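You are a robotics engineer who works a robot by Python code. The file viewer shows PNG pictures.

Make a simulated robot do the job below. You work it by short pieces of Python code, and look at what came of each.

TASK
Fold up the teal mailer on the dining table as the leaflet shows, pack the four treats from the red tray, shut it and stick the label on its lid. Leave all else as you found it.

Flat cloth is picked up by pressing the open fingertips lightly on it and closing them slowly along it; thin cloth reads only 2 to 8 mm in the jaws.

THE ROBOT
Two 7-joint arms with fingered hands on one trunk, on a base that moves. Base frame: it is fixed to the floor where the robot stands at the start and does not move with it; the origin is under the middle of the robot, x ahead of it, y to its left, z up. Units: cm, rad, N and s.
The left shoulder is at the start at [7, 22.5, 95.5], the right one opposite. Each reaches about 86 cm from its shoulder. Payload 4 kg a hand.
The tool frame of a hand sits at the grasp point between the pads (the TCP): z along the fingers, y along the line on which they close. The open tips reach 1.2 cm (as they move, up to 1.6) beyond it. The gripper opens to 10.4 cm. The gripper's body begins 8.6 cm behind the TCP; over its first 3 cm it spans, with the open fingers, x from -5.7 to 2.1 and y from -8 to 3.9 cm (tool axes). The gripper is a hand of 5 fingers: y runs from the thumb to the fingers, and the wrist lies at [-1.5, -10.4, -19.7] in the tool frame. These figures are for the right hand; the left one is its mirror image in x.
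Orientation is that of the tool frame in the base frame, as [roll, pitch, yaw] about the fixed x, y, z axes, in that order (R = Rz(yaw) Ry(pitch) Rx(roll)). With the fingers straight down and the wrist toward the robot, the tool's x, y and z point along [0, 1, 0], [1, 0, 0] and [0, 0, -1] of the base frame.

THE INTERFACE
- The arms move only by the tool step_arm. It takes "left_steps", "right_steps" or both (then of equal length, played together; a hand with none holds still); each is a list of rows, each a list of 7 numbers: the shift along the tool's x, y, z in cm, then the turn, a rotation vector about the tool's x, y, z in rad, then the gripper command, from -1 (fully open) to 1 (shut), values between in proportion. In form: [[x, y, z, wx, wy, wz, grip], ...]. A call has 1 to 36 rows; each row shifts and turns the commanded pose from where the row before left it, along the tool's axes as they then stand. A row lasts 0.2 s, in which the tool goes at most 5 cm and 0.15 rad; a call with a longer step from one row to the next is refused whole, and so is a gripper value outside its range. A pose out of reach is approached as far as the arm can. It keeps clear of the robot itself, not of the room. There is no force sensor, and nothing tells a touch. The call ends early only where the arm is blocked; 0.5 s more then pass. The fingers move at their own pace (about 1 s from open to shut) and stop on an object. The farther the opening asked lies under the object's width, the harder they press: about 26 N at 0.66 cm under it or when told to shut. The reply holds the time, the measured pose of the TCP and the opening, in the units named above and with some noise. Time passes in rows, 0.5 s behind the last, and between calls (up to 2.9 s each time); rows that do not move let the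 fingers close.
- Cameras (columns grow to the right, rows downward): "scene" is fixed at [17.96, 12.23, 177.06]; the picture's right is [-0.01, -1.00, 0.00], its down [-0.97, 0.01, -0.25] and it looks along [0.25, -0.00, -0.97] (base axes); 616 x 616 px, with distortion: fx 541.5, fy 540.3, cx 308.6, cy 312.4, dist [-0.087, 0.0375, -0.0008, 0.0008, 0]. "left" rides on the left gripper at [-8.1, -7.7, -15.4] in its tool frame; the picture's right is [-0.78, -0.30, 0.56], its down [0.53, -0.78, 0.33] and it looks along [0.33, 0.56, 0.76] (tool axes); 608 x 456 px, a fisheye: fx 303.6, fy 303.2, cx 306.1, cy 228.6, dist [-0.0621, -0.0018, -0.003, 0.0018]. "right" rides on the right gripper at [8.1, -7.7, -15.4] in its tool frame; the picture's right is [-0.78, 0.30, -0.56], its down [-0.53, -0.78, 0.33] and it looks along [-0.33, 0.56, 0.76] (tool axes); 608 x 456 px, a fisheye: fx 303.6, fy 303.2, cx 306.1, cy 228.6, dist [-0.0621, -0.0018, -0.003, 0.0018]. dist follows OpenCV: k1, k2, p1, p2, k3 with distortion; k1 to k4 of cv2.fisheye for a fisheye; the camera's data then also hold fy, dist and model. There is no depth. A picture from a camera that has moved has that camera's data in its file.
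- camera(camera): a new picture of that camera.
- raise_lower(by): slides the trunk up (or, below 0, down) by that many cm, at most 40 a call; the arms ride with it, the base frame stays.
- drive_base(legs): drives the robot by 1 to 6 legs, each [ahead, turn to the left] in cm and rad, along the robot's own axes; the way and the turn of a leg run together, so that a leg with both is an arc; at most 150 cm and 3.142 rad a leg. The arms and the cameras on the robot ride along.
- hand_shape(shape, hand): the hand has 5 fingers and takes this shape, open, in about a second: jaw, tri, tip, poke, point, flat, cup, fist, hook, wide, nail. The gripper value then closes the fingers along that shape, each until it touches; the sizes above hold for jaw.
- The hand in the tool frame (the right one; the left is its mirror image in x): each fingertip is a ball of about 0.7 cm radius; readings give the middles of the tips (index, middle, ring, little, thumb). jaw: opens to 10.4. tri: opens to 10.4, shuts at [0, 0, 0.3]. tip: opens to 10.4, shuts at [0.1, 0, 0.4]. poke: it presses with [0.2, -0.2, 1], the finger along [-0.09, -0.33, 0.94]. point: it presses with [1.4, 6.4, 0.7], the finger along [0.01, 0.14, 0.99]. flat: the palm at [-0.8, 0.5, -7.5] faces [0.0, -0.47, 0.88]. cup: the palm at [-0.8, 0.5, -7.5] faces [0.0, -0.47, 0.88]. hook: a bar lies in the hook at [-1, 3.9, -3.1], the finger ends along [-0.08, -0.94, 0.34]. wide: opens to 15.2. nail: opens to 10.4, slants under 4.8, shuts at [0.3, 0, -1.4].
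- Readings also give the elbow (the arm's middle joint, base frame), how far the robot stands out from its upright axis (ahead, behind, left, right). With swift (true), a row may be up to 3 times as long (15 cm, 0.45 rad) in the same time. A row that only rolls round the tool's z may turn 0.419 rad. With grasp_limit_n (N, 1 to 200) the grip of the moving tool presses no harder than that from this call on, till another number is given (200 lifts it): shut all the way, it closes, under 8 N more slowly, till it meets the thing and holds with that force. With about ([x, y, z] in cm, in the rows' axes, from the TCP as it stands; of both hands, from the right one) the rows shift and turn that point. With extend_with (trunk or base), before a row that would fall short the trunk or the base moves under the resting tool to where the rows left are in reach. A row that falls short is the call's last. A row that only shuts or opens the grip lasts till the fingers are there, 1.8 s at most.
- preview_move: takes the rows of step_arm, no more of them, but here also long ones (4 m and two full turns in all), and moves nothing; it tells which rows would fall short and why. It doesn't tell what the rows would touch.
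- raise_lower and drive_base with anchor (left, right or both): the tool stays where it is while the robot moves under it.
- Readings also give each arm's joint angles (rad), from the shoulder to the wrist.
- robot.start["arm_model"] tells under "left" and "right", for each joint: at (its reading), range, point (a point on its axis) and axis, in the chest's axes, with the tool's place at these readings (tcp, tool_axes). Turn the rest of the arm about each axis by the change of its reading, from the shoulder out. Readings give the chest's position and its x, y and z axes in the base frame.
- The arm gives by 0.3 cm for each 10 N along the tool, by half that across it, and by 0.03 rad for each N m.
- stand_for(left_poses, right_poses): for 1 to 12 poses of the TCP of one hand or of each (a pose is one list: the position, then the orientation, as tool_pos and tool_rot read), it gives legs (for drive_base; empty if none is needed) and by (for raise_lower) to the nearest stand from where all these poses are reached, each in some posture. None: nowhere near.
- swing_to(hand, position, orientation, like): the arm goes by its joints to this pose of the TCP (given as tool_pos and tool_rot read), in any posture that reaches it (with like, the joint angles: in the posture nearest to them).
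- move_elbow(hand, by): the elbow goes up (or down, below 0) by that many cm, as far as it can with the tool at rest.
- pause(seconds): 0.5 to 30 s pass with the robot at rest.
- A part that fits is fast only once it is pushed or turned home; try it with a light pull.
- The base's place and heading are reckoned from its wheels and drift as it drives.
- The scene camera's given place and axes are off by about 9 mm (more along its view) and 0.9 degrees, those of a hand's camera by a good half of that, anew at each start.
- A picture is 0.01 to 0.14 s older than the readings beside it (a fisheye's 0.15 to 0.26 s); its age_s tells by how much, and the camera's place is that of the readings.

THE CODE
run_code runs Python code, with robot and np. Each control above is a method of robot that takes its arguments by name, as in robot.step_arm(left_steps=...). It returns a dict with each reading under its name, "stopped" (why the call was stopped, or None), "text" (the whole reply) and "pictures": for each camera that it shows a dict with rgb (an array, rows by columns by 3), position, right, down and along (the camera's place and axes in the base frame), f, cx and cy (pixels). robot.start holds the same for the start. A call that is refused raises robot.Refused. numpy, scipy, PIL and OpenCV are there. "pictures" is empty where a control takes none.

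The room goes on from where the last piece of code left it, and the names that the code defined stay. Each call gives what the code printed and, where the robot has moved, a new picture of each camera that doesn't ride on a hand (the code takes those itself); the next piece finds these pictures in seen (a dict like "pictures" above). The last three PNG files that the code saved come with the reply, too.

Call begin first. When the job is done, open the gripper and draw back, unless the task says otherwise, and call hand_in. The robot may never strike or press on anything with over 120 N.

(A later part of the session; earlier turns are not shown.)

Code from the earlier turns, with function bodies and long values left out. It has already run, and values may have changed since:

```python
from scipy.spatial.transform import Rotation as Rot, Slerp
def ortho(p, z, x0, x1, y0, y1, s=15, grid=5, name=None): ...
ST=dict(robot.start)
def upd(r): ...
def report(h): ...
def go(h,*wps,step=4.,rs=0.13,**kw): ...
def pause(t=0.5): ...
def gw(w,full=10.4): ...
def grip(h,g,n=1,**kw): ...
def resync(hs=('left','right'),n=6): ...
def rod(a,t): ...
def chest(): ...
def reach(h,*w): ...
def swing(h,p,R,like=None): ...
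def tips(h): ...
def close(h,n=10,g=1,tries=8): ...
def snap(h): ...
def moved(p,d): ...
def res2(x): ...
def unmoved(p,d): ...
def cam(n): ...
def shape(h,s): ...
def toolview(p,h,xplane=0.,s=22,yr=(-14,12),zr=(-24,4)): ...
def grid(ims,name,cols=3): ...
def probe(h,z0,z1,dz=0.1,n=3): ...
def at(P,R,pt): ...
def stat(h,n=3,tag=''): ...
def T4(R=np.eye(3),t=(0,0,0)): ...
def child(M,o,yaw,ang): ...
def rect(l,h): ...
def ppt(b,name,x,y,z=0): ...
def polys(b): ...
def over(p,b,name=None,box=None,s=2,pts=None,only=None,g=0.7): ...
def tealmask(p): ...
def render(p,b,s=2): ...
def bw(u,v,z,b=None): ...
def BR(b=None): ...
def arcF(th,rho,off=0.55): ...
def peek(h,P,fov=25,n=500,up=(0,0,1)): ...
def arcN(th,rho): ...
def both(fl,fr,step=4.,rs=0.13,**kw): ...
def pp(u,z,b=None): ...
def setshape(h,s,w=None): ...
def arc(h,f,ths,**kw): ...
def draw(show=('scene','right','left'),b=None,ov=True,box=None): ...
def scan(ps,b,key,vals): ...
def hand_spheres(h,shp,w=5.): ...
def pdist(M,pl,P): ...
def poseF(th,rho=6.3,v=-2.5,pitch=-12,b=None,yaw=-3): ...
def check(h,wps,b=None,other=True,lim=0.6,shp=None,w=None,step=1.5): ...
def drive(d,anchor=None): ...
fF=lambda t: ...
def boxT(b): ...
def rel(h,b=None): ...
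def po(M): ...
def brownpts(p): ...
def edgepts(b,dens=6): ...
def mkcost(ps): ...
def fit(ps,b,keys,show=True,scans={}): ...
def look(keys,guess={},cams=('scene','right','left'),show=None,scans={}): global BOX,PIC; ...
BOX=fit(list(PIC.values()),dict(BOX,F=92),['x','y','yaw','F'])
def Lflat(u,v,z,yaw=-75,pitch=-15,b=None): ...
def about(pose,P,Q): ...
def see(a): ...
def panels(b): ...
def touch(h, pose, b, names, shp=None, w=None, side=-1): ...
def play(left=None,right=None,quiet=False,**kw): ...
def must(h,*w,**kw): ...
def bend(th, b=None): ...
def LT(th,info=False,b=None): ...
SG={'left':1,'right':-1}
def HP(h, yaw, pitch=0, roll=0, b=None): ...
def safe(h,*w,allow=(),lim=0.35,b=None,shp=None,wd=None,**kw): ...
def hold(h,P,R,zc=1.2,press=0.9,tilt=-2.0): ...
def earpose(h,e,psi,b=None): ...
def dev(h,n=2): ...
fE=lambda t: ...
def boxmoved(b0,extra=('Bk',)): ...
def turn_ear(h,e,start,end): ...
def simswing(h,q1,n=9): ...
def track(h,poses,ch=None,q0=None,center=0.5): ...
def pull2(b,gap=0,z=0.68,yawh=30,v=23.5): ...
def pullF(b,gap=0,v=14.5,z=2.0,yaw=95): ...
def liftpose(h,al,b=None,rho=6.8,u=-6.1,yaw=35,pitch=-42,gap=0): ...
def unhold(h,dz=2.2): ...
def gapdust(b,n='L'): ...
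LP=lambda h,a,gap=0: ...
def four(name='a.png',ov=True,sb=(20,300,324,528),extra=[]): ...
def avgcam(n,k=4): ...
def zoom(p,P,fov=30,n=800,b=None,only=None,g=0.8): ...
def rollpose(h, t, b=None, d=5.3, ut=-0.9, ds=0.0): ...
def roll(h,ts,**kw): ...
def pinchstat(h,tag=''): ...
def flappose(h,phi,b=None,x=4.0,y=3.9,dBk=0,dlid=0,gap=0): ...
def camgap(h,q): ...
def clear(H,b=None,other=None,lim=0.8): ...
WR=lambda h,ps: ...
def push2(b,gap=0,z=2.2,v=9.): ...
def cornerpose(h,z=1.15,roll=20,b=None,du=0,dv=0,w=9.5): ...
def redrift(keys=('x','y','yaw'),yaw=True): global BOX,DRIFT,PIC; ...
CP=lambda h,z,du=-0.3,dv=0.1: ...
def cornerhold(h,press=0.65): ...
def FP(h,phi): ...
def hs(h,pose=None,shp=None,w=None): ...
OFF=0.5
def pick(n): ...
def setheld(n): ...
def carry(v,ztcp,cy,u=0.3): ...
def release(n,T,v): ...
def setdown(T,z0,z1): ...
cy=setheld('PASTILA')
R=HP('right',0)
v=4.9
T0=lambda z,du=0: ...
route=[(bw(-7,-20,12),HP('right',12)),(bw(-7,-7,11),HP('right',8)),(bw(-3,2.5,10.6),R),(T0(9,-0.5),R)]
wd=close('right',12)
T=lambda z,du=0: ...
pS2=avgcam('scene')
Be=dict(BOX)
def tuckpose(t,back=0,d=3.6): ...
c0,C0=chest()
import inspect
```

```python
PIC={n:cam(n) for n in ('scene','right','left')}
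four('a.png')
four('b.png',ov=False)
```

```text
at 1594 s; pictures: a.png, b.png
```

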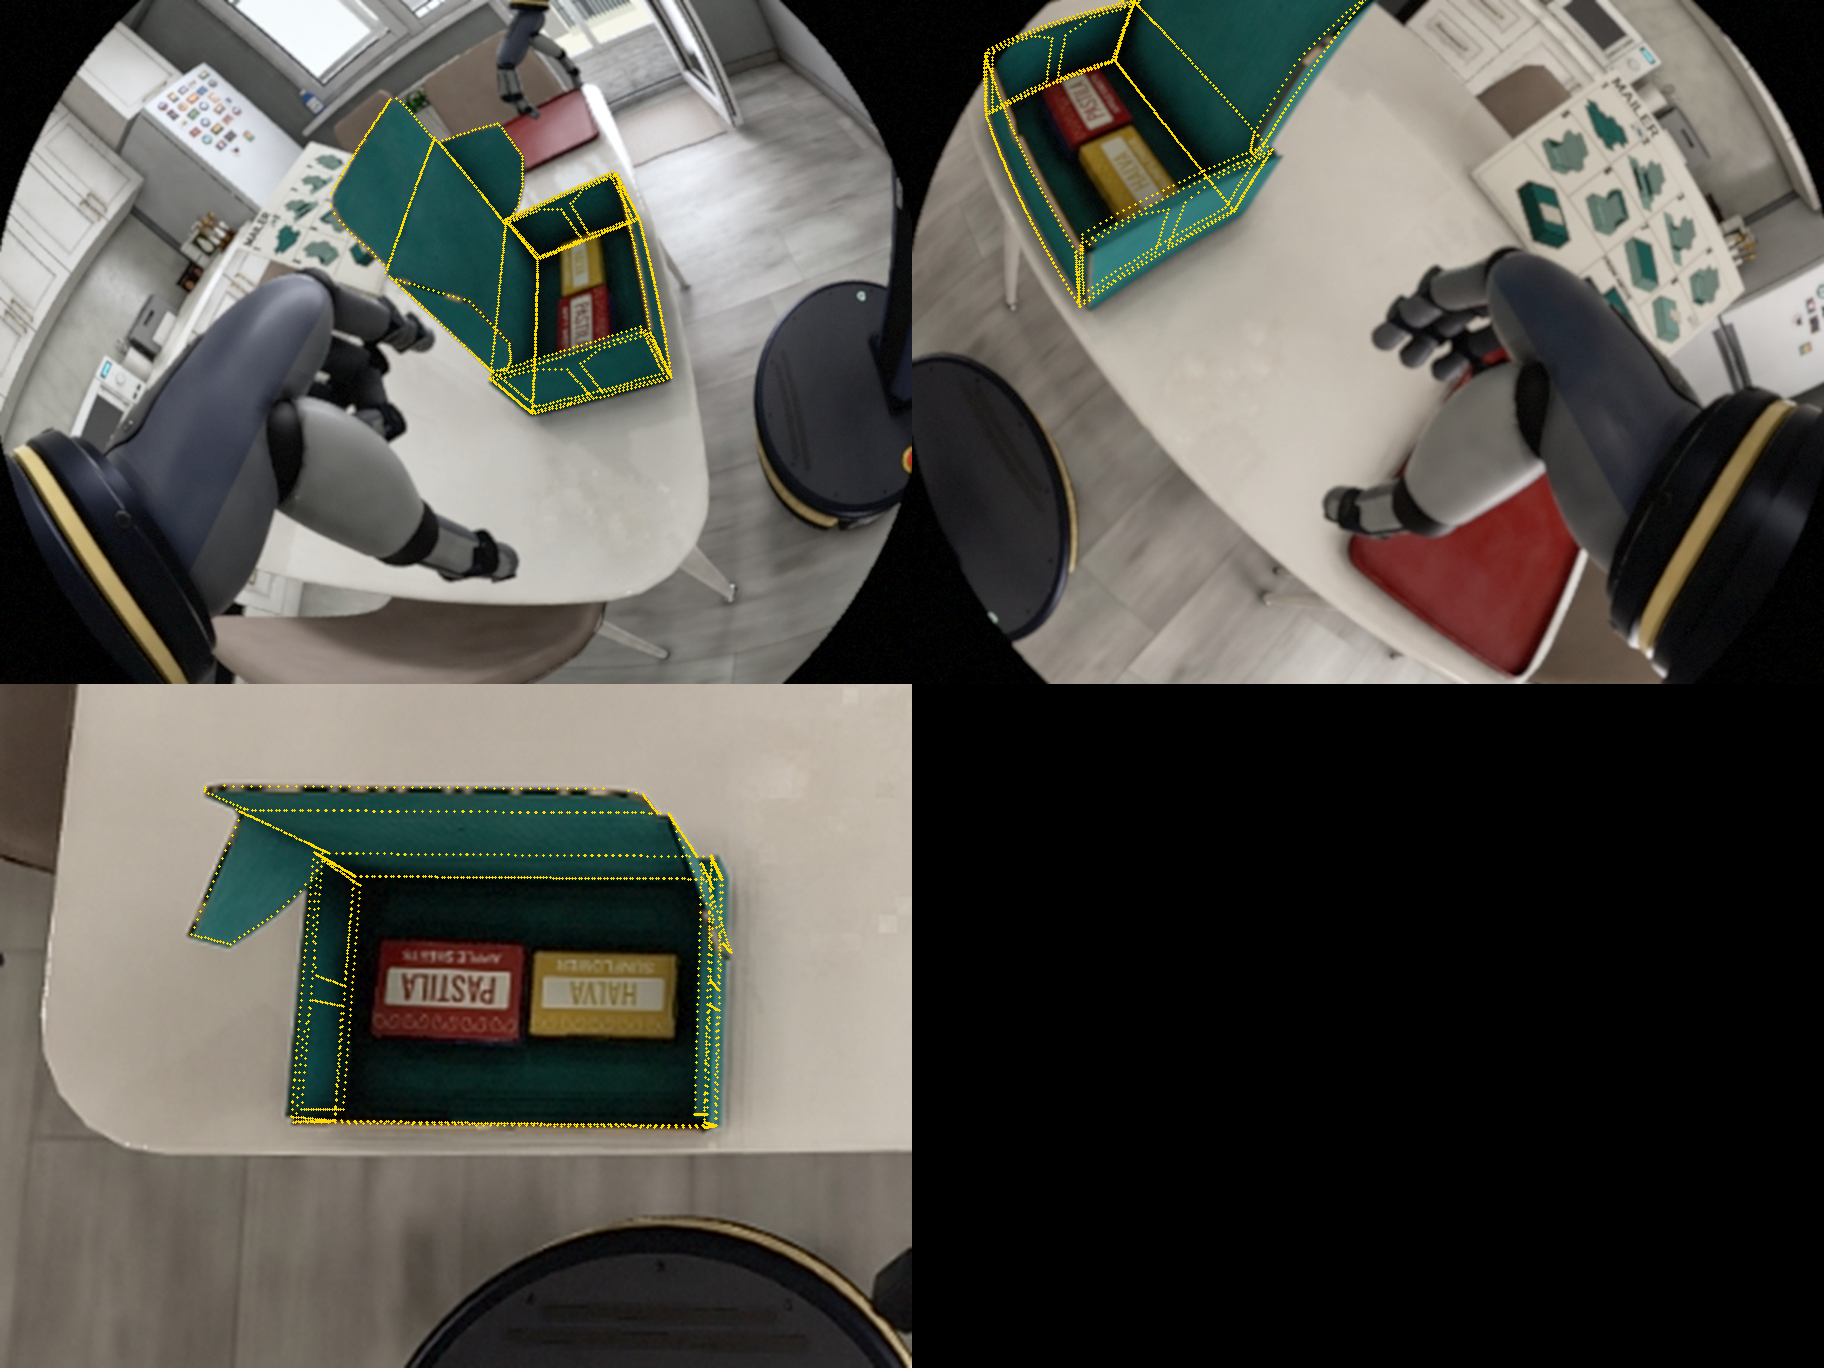

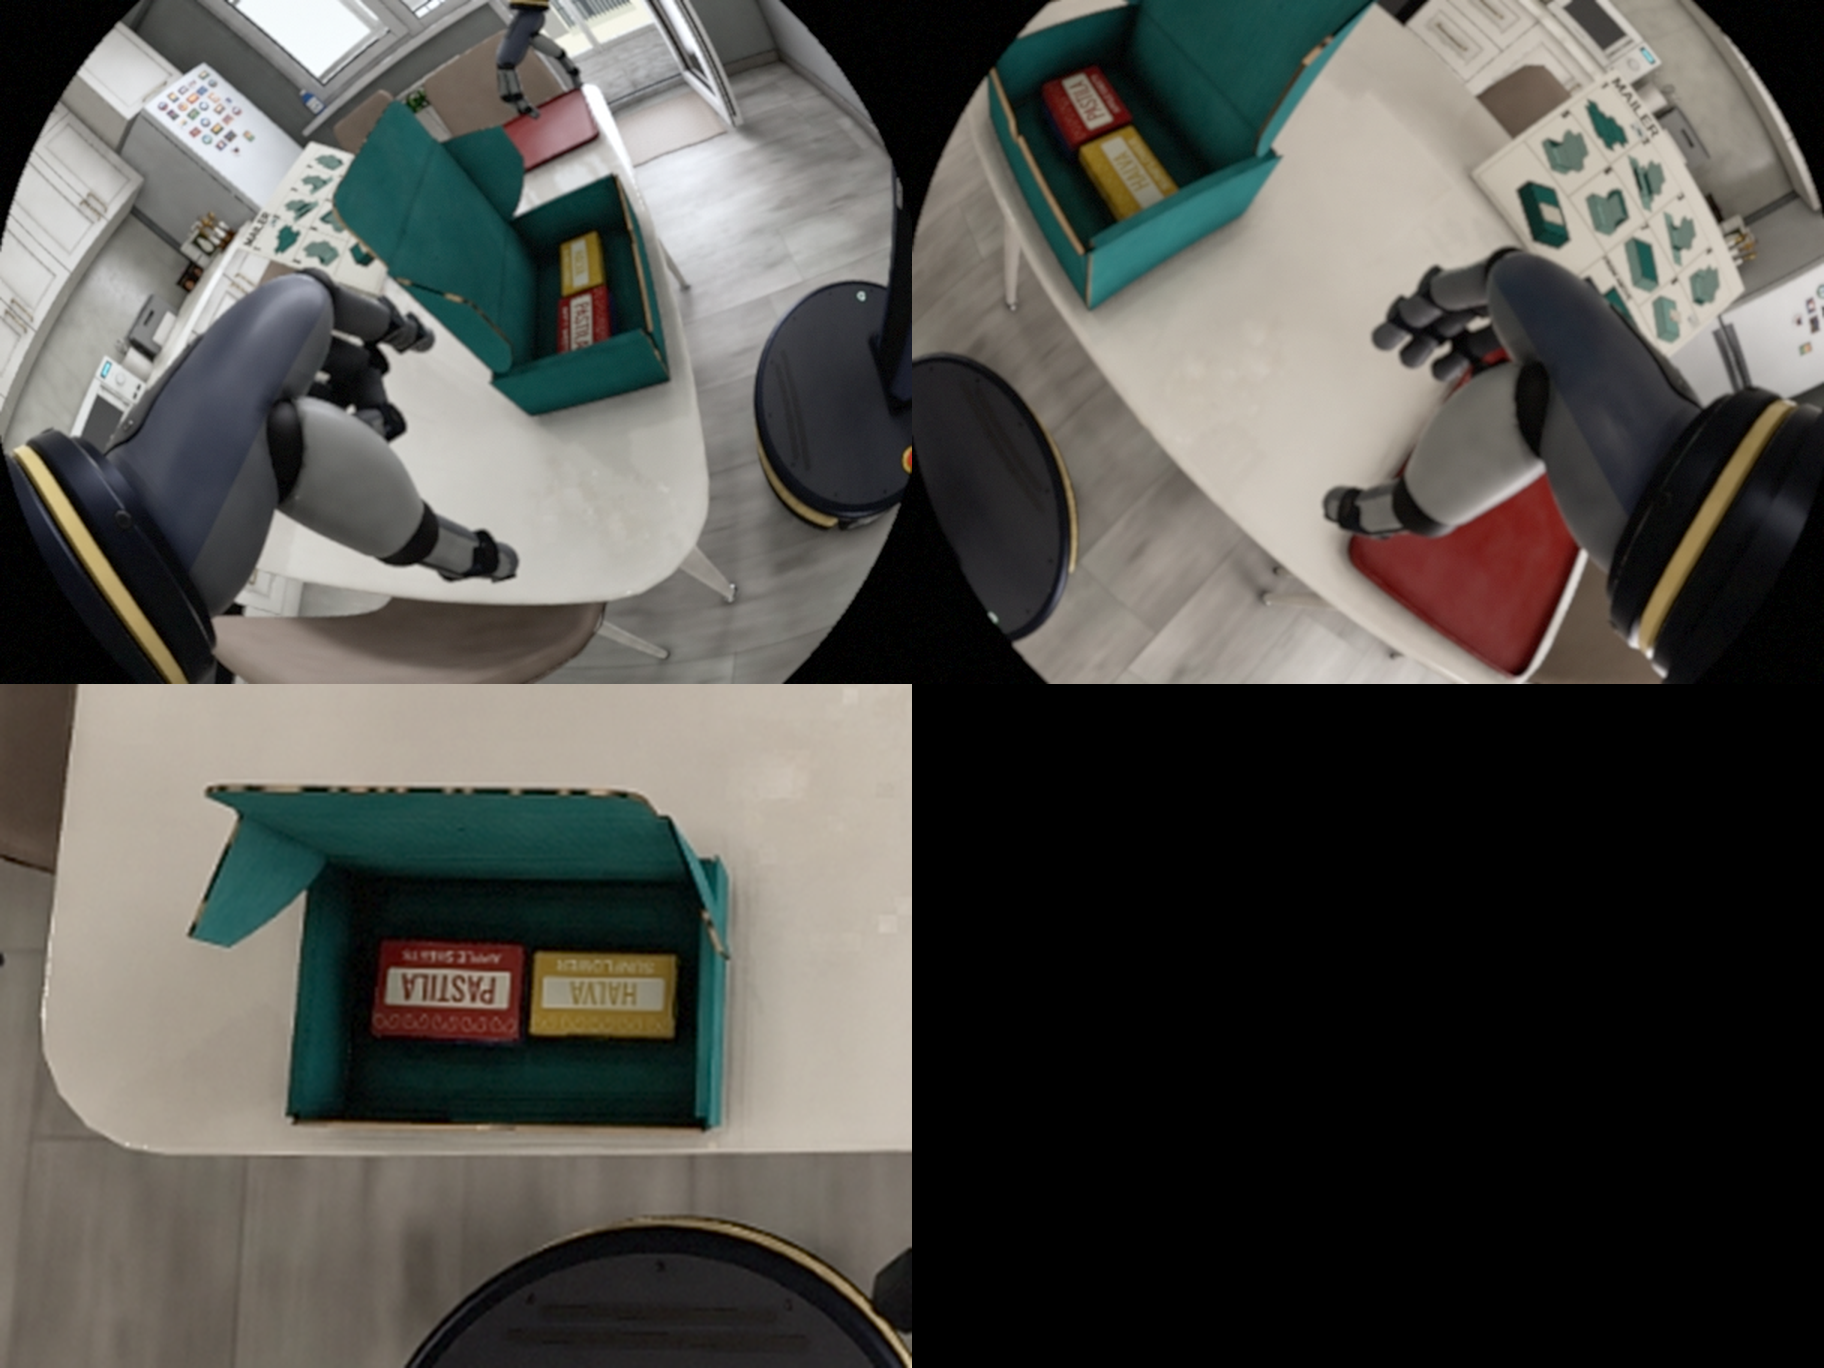

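```python
Be=dict(BOX)
for shp in ('jaw','tri','tip'):
    print(shp)
    for t in (1,10,20,30,45,60,80,100):
        ps,b=tuckpose(t)
        print(' ',t,np.round(ps[0],1),clear(hs('right',ps,shp,0.3),b,hs('left'),0.3))
ts=(1,20,45,60,80,100)
for q,e,m,el in track('right',[tuckpose(1,6)[0]]+[tuckpose(t)[0] for t in ts]+[tuckpose(90,6)[0]]): print(np.round(q,2),np.round(e,2),round(m,2),np.round(el,0))
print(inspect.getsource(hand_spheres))
```

```text
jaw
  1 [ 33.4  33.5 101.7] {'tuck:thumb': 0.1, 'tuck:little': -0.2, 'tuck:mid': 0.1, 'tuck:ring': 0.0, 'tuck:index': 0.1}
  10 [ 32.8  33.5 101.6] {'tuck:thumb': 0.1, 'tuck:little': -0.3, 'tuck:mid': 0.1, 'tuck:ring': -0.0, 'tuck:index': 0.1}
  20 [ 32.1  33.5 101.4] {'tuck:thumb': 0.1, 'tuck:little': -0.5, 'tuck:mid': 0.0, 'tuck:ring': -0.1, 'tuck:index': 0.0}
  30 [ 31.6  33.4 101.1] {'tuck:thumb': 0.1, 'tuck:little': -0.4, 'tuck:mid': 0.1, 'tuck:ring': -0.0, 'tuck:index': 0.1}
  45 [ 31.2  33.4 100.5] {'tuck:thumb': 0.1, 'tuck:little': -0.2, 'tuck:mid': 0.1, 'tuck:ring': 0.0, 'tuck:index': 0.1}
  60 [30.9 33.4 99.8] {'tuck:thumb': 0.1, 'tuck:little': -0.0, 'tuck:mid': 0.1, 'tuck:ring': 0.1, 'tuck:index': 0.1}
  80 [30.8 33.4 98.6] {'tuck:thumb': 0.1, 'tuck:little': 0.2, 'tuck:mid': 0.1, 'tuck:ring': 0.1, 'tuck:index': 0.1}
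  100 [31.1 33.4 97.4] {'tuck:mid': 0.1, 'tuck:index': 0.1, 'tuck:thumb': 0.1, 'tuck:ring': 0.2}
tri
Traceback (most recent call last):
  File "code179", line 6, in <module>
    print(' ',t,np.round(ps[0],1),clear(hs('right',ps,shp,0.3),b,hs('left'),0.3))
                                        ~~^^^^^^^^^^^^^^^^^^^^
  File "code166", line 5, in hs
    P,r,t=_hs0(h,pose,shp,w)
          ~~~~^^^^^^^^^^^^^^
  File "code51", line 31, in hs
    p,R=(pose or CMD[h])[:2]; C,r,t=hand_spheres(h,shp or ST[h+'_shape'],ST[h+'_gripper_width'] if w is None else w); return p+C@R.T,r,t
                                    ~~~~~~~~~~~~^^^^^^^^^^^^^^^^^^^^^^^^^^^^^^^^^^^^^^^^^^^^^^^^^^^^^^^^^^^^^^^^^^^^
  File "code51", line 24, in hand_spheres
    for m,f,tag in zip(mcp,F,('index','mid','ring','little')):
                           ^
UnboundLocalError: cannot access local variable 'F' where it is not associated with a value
at 1594 s; pictures: none, as the robot has not moved
```

```python
ts=(1,20,45,60,80,100)
for q,e,m,el in track('right',[tuckpose(1,6)[0]]+[tuckpose(t)[0] for t in ts]+[tuckpose(90,6)[0]]): print(np.round(q,2),np.round(e,2),round(m,2),np.round(el,0))
print(ST['right_joint angles'], ST['left_fingertips'], ST['left_gripper_width'])
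```

```text
[ 1.68  0.22 -1.69  2.11  0.74 -1.73  1.87] 0.0 0.28 [ 24.   2. 128.]
[ 1.54  0.22 -1.76  2.05  0.57 -1.68  1.86] 0.0 0.33 [ 24.   2. 123.]
[ 0.26  0.05 -1.04  2.11 -0.9  -1.38  0.89] 0.0 0.4 [ 1.  7. 93.]
[ 0.12  0.11 -1.08  2.02 -1.29 -1.15  1.16] 0.0 0.49 [-3.  5. 92.]
[ 0.12  0.15 -1.13  1.93 -1.51 -1.13  1.38] 0.0 0.55 [-3.  4. 92.]
[ 0.18  0.19 -1.21  1.78 -1.72 -1.21  1.62] 0.0 0.59 [-2.  3. 92.]
[ 0.26  0.19 -1.29  1.6  -1.87 -1.35  1.82] 0.0 0.59 [ 1.  3. 93.]
[ 0.1   0.22 -1.3   1.81 -1.89 -1.31  1.64] 0.0 0.62 [-4.  2. 92.]
[0.105, 1.265, -0.634, 2.365, 0.559, -0.937, 0.754] [[-0.01, 5.4, 0.45], [0.89, -0.4, -4.74], [2.46, -0.71, -5.53], [3.58, -0.89, -6.2], [0.05, -5.47, 0.24]] 9.38
at 1594 s; pictures: none, as the robot has not moved
```

```python
def cup(h,th,b=None,Xc=10.3,d=4.0,e=2.5,phi=93,out=0,up=0,backoff=0,spin=None,w=None,T=None):
    # index behind the lid, thumb on the dust flap's outer face
    b=dict(b or BOX,lid=th,dL=phi,dR=phi); s=SG[h]; M=panels(b)['lid'][0]; a=np.radians(phi)
    I=np.array([Xc,s*(10.65-e),-0.85]); Th=np.array([Xc,s*(10.5+d*np.cos(a)+0.85*np.sin(a)),d*np.sin(a)-0.85*np.cos(a)])
    L=np.linalg.norm(I-Th)
    if T is None:
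        sy=np.sqrt(L*L-0.36-0.01)/2; T=np.array([[-s*0.6,sy,0.4],[0,-sy,0.3]])
    v=T[0]-T[1]; v/=np.linalg.norm(v); z=np.array([0,0,1.]); z=z-v*(z@v); z/=np.linalg.norm(z); A=np.c_[v,z,np.cross(v,z)]
    V=(I-Th)/L; Z=np.array([-1.,0,0]); B=np.c_[V,Z,np.cross(V,Z)]
    if spin is None: spin=0
    R=M[:3,:3]@Rot.from_rotvec(V*np.radians(spin)*s).as_matrix()@B@A.T
    P=(M@np.r_[Th+[up,s*out,-backoff],1])[:3]
    return (P-R@T[1],R),b,(T[0,1]-T[1,1])-1.44
for sp in (0,-15,15):
  print('spin',sp)
  for th in (2,20,40,55):
    ps,b,w=cup('right',th,spin=sp); b['tuck']=73; b['dR']=b['dL']=97
    print(th,round(w,2),np.round(ps[0],1),np.round(WR('right',ps),0),clear(hs('right',ps,'jaw',w),b,None,0.4))
```

```text
spin 0
2 4.26 [32.6 22.8 93.6] [ 23.  17. 113.] {'lid:index': 0.1, 'tuck:thumb': -0.4, 'dR:thumb': -0.1}
20 4.26 [29.4 22.8 92.5] [ 14.  17. 108.] {'lid:index': 0.1, 'tuck:thumb': -0.4, 'dR:thumb': -0.1}
40 4.26 [26.4 22.8 90.2] [ 7. 17. 99.] {'lid:index': 0.1, 'tuck:thumb': -0.4, 'dR:thumb': -0.1}
55 4.26 [24.8 22.8 87.9] [ 4. 17. 92.] {'lid:index': 0.1, 'tuck:thumb': -0.4, 'dR:thumb': -0.1}
spin -15
2 4.26 [32.6 22.8 93.5] [ 26.  12. 112.] {'lid:index': 0.1, 'dR:thumb': -0.1}
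20 4.26 [29.4 22.7 92.4] [ 17.  12. 108.] {'lid:index': 0.1, 'dR:thumb': -0.1}
40 4.26 [26.5 22.7 90.2] [ 10.  12. 100.] {'lid:index': 0.1, 'dR:thumb': -0.1}
55 4.26 [24.9 22.7 87.9] [ 6. 12. 93.] {'lid:index': 0.1, 'dR:thumb': -0.1}
spin 15
2 4.26 [32.5 22.9 93.7] [ 20.  21. 112.] {'lid:index': 0.1, 'tuck:thumb': -1.0, 'dR:thumb': -0.3}
20 4.26 [29.3 22.9 92.5] [ 12.  21. 106.] {'lid:index': 0.1, 'tuck:thumb': -1.0, 'dR:thumb': -0.3}
40 4.26 [26.3 22.9 90.2] [ 5. 21. 97.] {'lid:index': 0.1, 'tuck:thumb': -1.0, 'dR:thumb': -0.3}
55 4.26 [24.7 22.8 87.9] [ 3. 21. 89.] {'lid:index': 0.1, 'tuck:thumb': -1.0, 'dR:thumb': -0.3}
at 1594 s; pictures: none, as the robot has not moved
```

```python
c0,C0=chest()
for dx,dz in ((0,0),(-8,0),(-8,-6),(-14,-4),(-14,-10),(-20,-8)):
    ch=(c0+[dx,0,dz],C0); print('stand',dx,dz)
    r=track('right',[tuckpose(1,6)[0]]+[tuckpose(t)[0] for t in (1,10,20,30,45,60,80,100)],ch)
    print('  tuck',[round(x[2],2) for x in r],max(round(x[1],2) for x in r),[int(x[3][2]) for x in r])
    for h in ('right','left'):
      for sp in (-15,-30):
        r=track(h,[cup(h,2,spin=sp,out=3,up=7)[0]]+[cup(h,t,spin=sp)[0] for t in (2,15,30,45,55)],ch)
        print('  cup',h,sp,[round(x[2],2) for x in r],max(round(x[1],2) for x in r),[np.round(x[3]).astype(int).tolist() for x in (r[0],r[-1])])
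```

```text
stand 0 0
  tuck [0.28, 0.33, 0.13, 0.4, 0.43, 0.49, 0.55, 0.59, 0.59] 0.0 [127, 123, 109, 92, 92, 91, 92, 92, 93]
  cup right -15 [0.37, 0.46, 0.29, 0.21, 0.27, 0.39] 0.0 [[11, -17, 112], [-11, -13, 99]]
  cup right -30 [0.48, 0.57, 0.4, 0.3, 0.32, 0.4] 0.0 [[8, -17, 110], [-14, -12, 98]]
  cup left -15 [0.37, 0.44, 0.27, 0.19, 0.26, 0.37] 0.0 [[6, 80, 113], [-13, 76, 102]]
  cup left -30 [0.5, 0.57, 0.4, 0.3, 0.33, 0.41] 0.0 [[4, 80, 112], [-16, 74, 101]]
stand -8 0
  tuck [0.37, 0.46, 0.37, 0.49, 0.49, 0.51, 0.54, 0.56, 0.55] 0.0 [122, 118, 107, 95, 94, 93, 93, 94, 94]
  cup right -15 [0.68, 0.76, 0.56, 0.44, 0.45, 0.54] 0.0 [[6, -14, 112], [-17, -8, 95]]
  cup right -30 [0.8, 0.88, 0.68, 0.54, 0.52, 0.58] 0.0 [[5, -14, 110], [-15, -11, 97]]
  cup left -15 [0.68, 0.74, 0.54, 0.42, 0.44, 0.52] 0.0 [[2, 76, 113], [-21, 68, 96]]
  cup left -30 [0.82, 0.89, 0.68, 0.54, 0.53, 0.59] 0.0 [[2, 76, 111], [-16, 74, 100]]
stand -8 -6
  tuck [0.47, 0.49, 0.34, 0.48, 0.44, 0.48, 0.52, 0.55, 0.57] 0.0 [125, 120, 114, 93, 89, 88, 88, 88, 89]
  cup right -15 [0.67, 0.71, 0.48, 0.32, 0.3, 0.36] 0.0 [[7, -14, 110], [-12, -13, 92]]
  cup right -30 [0.77, 0.82, 0.6, 0.43, 0.38, 0.41] 0.0 [[6, -14, 107], [-12, -14, 94]]
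  cup left -15 [0.66, 0.69, 0.46, 0.31, 0.28, 0.35] 0.0 [[4, 77, 111], [-16, 75, 95]]
  cup left -30 [0.79, 0.82, 0.6, 0.43, 0.38, 0.42] 0.0 [[3, 77, 108], [-15, 76, 96]]
stand -14 -4
  tuck [0.49, 0.57, 0.49, 0.55, 0.5, 0.51, 0.52, 0.54, 0.53] 0.0 [120, 116, 110, 98, 94, 93, 92, 92, 93]
  cup right -15 [0.85, 0.97, 0.73, 0.56, 0.52, 0.58] 0.0 [[4, -11, 111], [-16, -9, 92]]
  cup right -30 [0.86, 0.95, 0.86, 0.68, 0.61, 0.64] 0.0 [[3, -11, 109], [-14, -12, 95]]
  cup left -15 [0.87, 0.96, 0.72, 0.54, 0.5, 0.56] 0.0 [[1, 74, 111], [-20, 71, 94]]
  cup left -30 [0.85, 0.96, 0.87, 0.68, 0.61, 0.64] 0.0 [[0, 73, 109], [-16, 75, 97]]
stand -14 -10
  tuck [0.54, 0.58, 0.48, 0.47, 0.49, 0.49, 0.51, 0.53, 0.55] 0.0 [121, 117, 112, 99, 91, 88, 87, 86, 87]
  cup right -15 [0.8, 0.93, 0.69, 0.48, 0.4, 0.43] 0.0 [[5, -11, 109], [-12, -13, 90]]
  cup right -30 [0.81, 0.94, 0.81, 0.6, 0.49, 0.5] 0.0 [[4, -11, 106], [-12, -14, 91]]
  cup left -15 [0.8, 0.93, 0.67, 0.46, 0.38, 0.41] 0.0 [[2, 74, 109], [-16, 75, 92]]
  cup left -30 [0.79, 0.91, 0.81, 0.6, 0.5, 0.5] 0.0 [[1, 73, 107], [-15, 77, 94]]
stand -20 -8
  tuck [0.57, 0.56, 0.59, 0.57, 0.53, 0.52, 0.51, 0.51, 0.5] 0.0 [117, 114, 109, 101, 96, 93, 92, 91, 92]
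  cup right -15 [0.82, 0.85, 0.96, 0.73, 0.64, 0.66] 0.0 [[1, -7, 110], [-16, -9, 90]]
  cup right -30 [0.79, 0.81, 0.95, 0.86, 0.75, 0.75] 0.0 [[1, -7, 108], [-15, -12, 93]]
  cup left -15 [0.81, 0.94, 0.94, 0.71, 0.62, 0.64] 0.0 [[-1, 70, 110], [-19, 71, 91]]
  cup left -30 [0.76, 0.87, 1.04, 0.86, 0.75, 0.75] 0.0 [[-1, 69, 108], [-17, 74, 95]]
at 1594 s; pictures: none, as the robot has not moved
```

```python
setshape('left','jaw',4.3)
OBSV=lambda h,u=-3,v=27,z=24,yaw=70,pitch=-15:(bw(u,SG[h]*v,z),HP(h,yaw,pitch))
safe('right',(bw(-4,-28,24),None),quiet=True)
r=upd(robot.drive_base(legs=[[-13,0]],anchor='both')); print(r['stopped'],ST['robot x, y, heading']); resync(n=5)
r=upd(robot.raise_lower(by=-4,anchor='both')); print(r['stopped'],ST['chest position']); resync(n=5)
safe('right',OBSV('right')); safe('left',OBSV('left'))
redrift()
four('a.png')
```

```text
left jaw 9.62 [[-0.6, 5.79, 0.31], [1.11, 5.34, 0.38], [2.74, 5.16, 0.18], [4.34, 4.81, -1.45], [-0.02, -5.84, 0.25]] None
left 4.35 [[-0.61, 2.82, 0.45], [1.07, 2.91, 0.39], [2.89, 2.99, 0.1], [4.29, 3.13, -1.27], [-0.02, -3.02, 0.29]]
None [-28.73, 29.25, 0.006]
left bias [-0.24 -0.07 -0.05]
right bias [-0.28  0.06  0.01]
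None [-28.77, 29.27, 120.59]
left bias [-0.02  0.06 -0.04]
right bias [ 0.01 -0.01  0.02]
right pos [24.06  5.64 99.03] err [ 0.18 -0.03 -0.02] rerr [0.003, -0.003, 0.005] w 6.65 q [ 0.67  0.94 -0.46  1.7   1.76 -1.26 -0.82] elb [ -7.5  -19.25 105.92]
left pos [23.19 59.58 99.12] err [-0.17 -0.09  0.07] rerr [-0.001, -0.002, 0.001] w 4.35 q [ 0.75  1.14 -0.64  1.61  2.   -1.2  -1.01] elb [-10.69  81.4  110.86]
('scene',) {'x': 26.48, 'y': 32.72, 'yaw': 0.4}
('left',) {'x': 26.67, 'y': 33.08, 'yaw': 0.77}
('right',) {'x': 26.46, 'y': 32.62, 'yaw': 0.93}
('left', 'right') {'x': 26.64, 'y': 33.0, 'yaw': 0.76}
DRIFT [ 0.67 -0.7  -0.02]
{'x': 26.64, 'y': 33.0, 'yaw': 0.75} 4929
at 1612 s; pictures: scene, a.png
```

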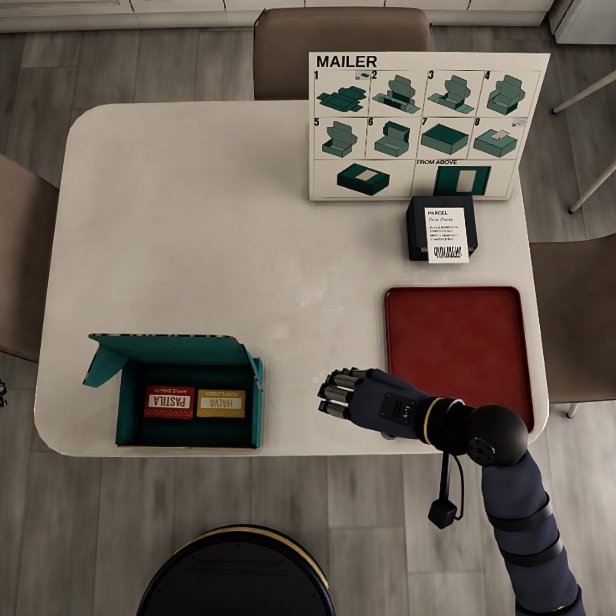

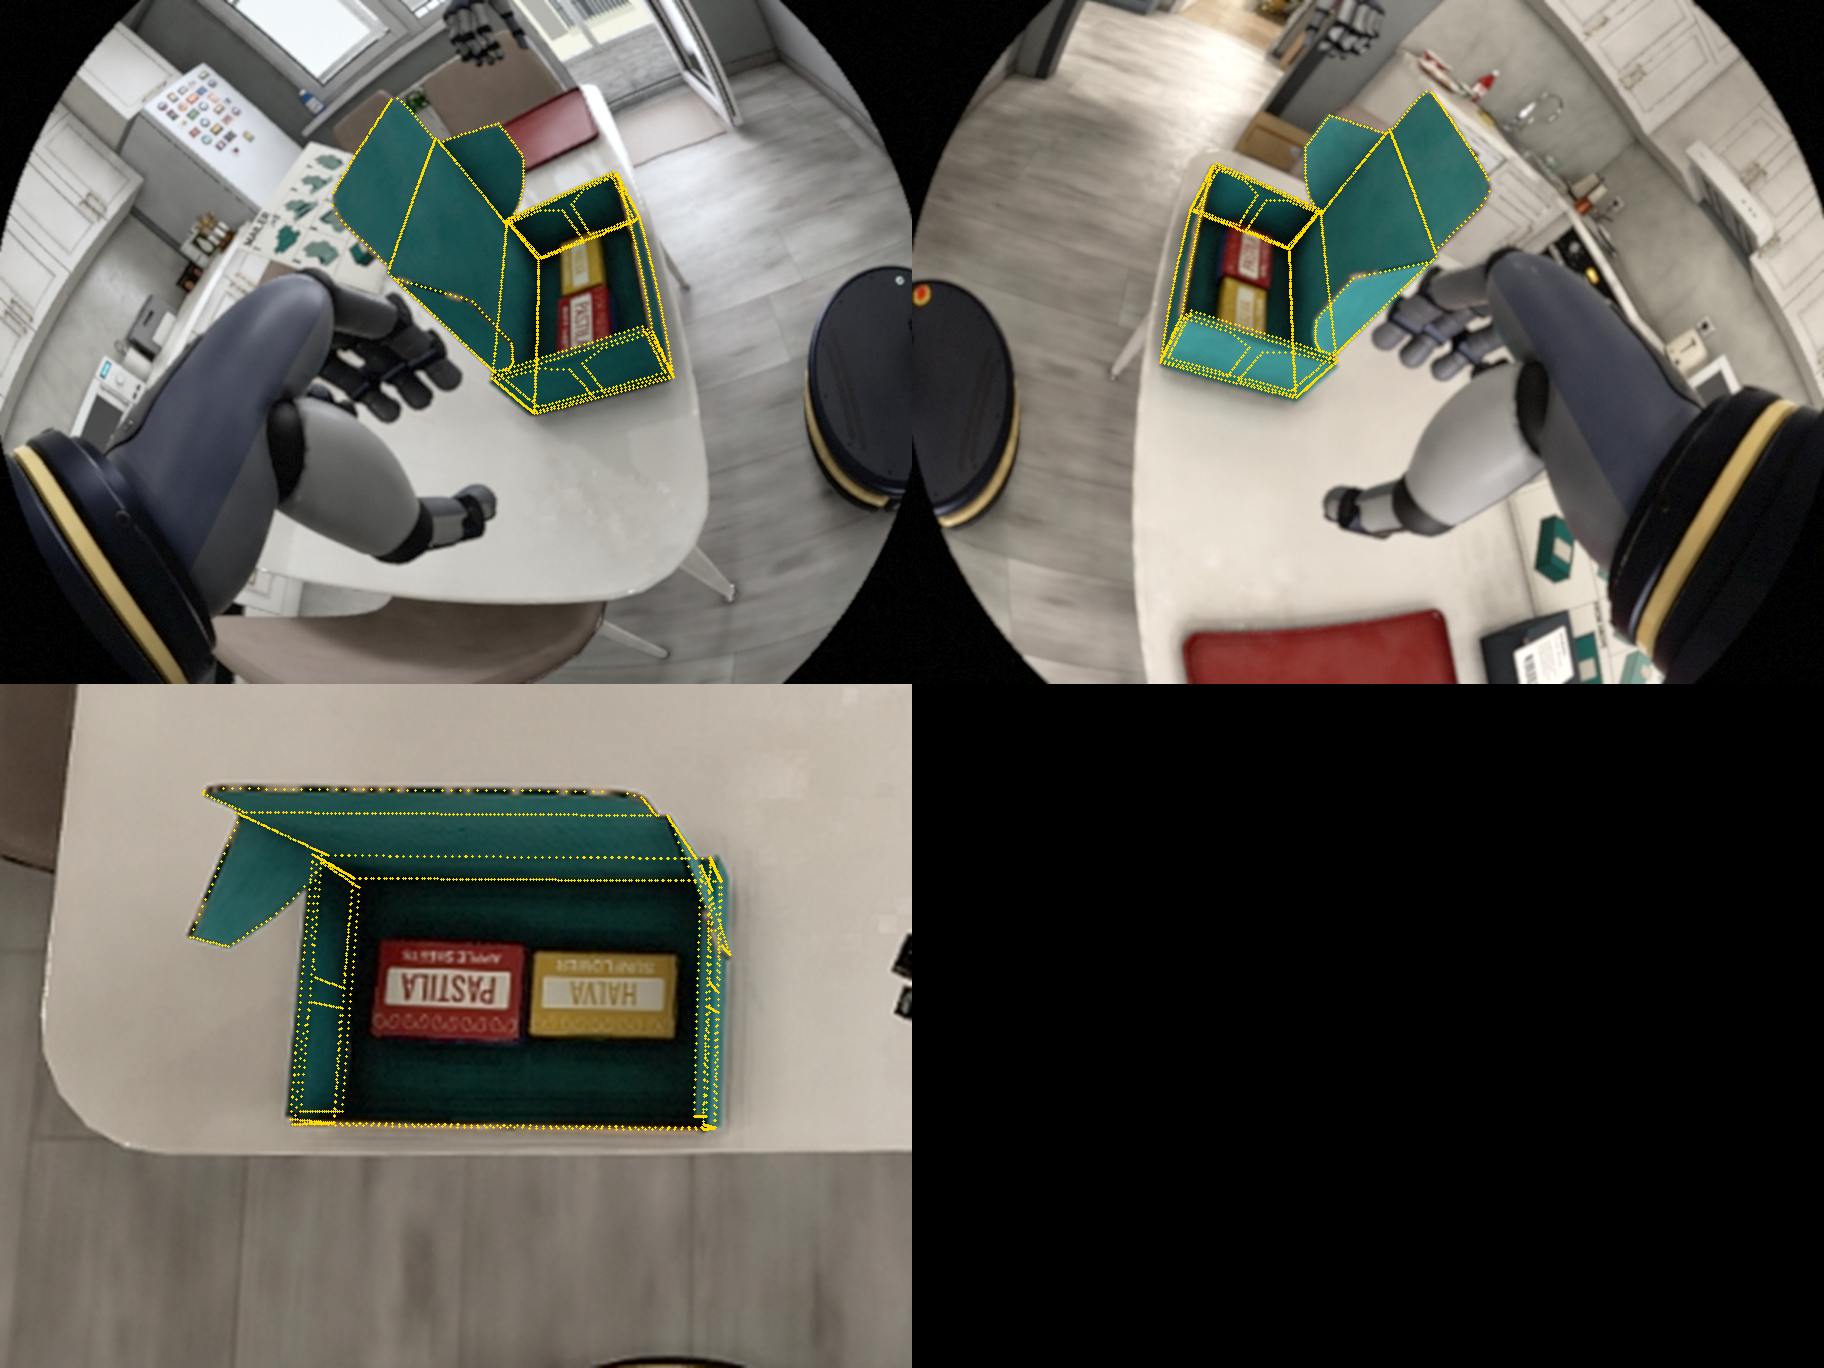

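```python
look(['lid','tuck','F'])
Be=dict(BOX)
grip('right',gw(4.0),n=2,quiet=True,grasp_limit_n=200)
P0=tuckpose(Be['tuck'],7)[0]
safe('right',(bw(-1,-18,35),HP('right',35,-13)),P0)
safe('right',tuckpose(Be['tuck'],3)[0],tuckpose(Be['tuck'],0)[0],step=1.5,allow=('tuck:little',))
PIC={n:cam(n) for n in ('scene','right','left')}
four('a.png')
```

```text
{'lid': 2.48, 'tuck': 0.56, 'F': 88.48} 4912
right pos [ 31.58  33.98 108.52] err [0.03 0.22 0.02] rerr [-0.002, -0.002, 0.003] w 3.9 q [ 1.22  0.09 -1.03  1.68  0.31 -1.74  1.05] elb [  9.58   5.74 109.87]
right pos [ 33.34  33.96 101.85] err [-0.05  0.17  0.1 ] rerr [-0.002, -0.002, 0.003] w 3.9 q [ 1.13  0.12 -1.1   1.61  0.25 -1.6   1.08] elb [  8.53   5.06 107.09]
at 1619 s; pictures: scene, a.png
```

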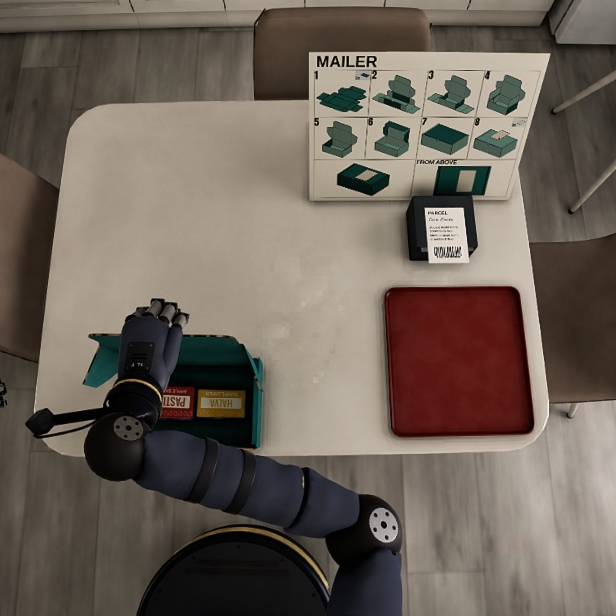

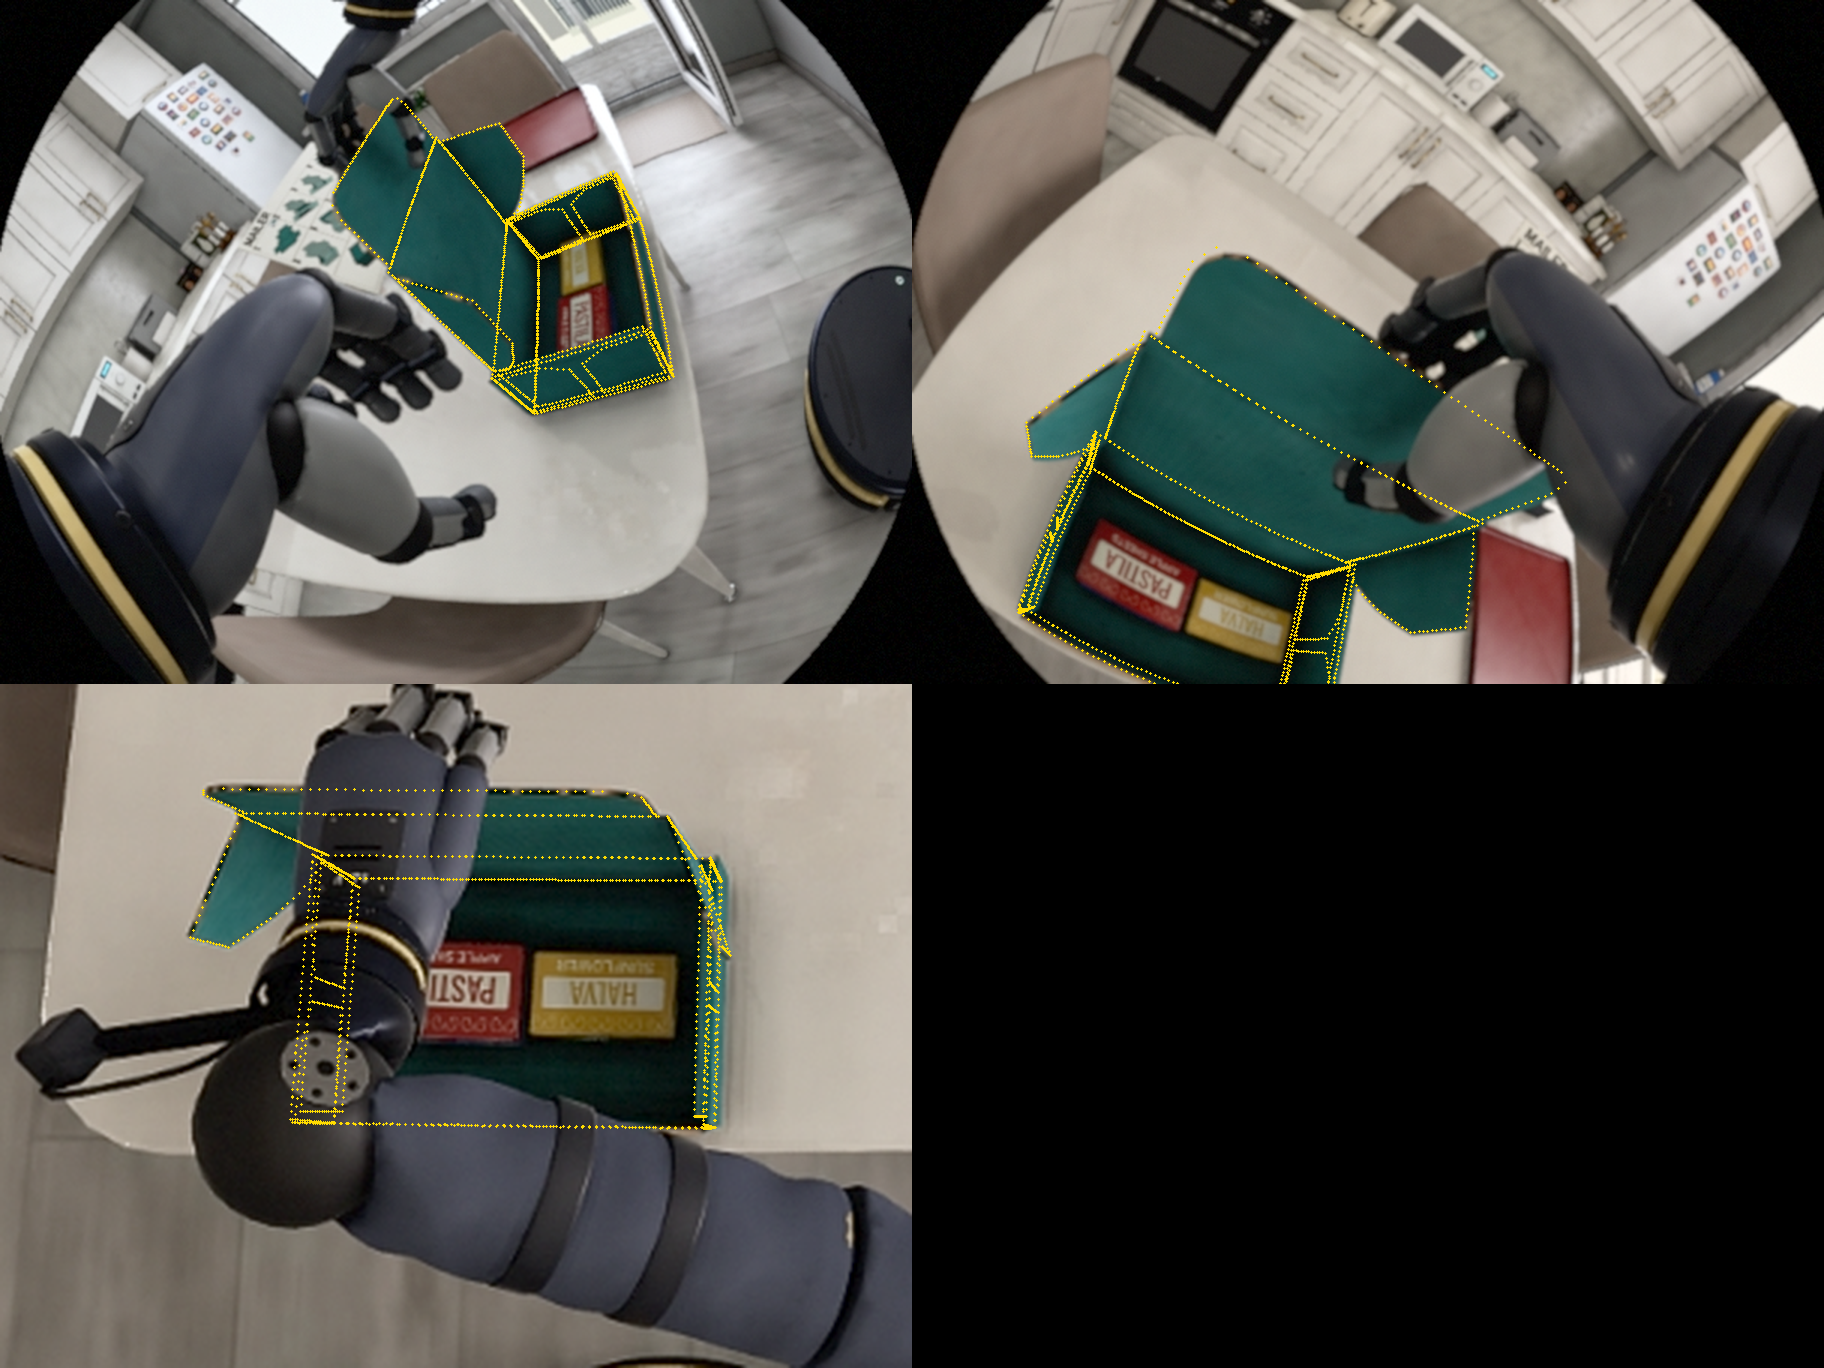

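```python
close('right',14)
pinchstat('right')
arc('right',lambda t:tuckpose(t)[0],[3,6,9,12,15,18,22,26,30])
pinchstat('right')
look(['x','y','yaw','lid','tuck'],{'tuck':28},scans={'tuck':range(0,50,4)})
four('a.png')
```

```text
right closing [0.0, 0.0]
 dev [-0.04, 0.16, 0.06] [-0.003, -0.002, 0.005] w 0.0 idx [ 7.19  1.46 26.5 ] mid [ 7.26 -0.28 26.64] th [ 5.98  0.85 26.29]
right pos [ 31.37  33.9  101.25] err [-0.22  0.14  0.14] rerr [-0.002, 0.009, -0.002] w 0.0 q [ 0.99  0.23 -1.4   1.81 -0.45 -1.5   1.41] elb [  5.74   1.65 102.78]
 dev [-0.24, 0.11, 0.13] [-0.005, 0.01, 0.0] w 0.0 idx [ 5.33  1.42 26.26] mid [ 5.33 -0.32 26.44] th [ 4.36  0.8  25.4 ]
{'x': 27.9, 'y': 33.21, 'yaw': -4.86, 'lid': 9.48, 'tuck': 15.98} 4150
at 1626 s; pictures: scene, a.png
```

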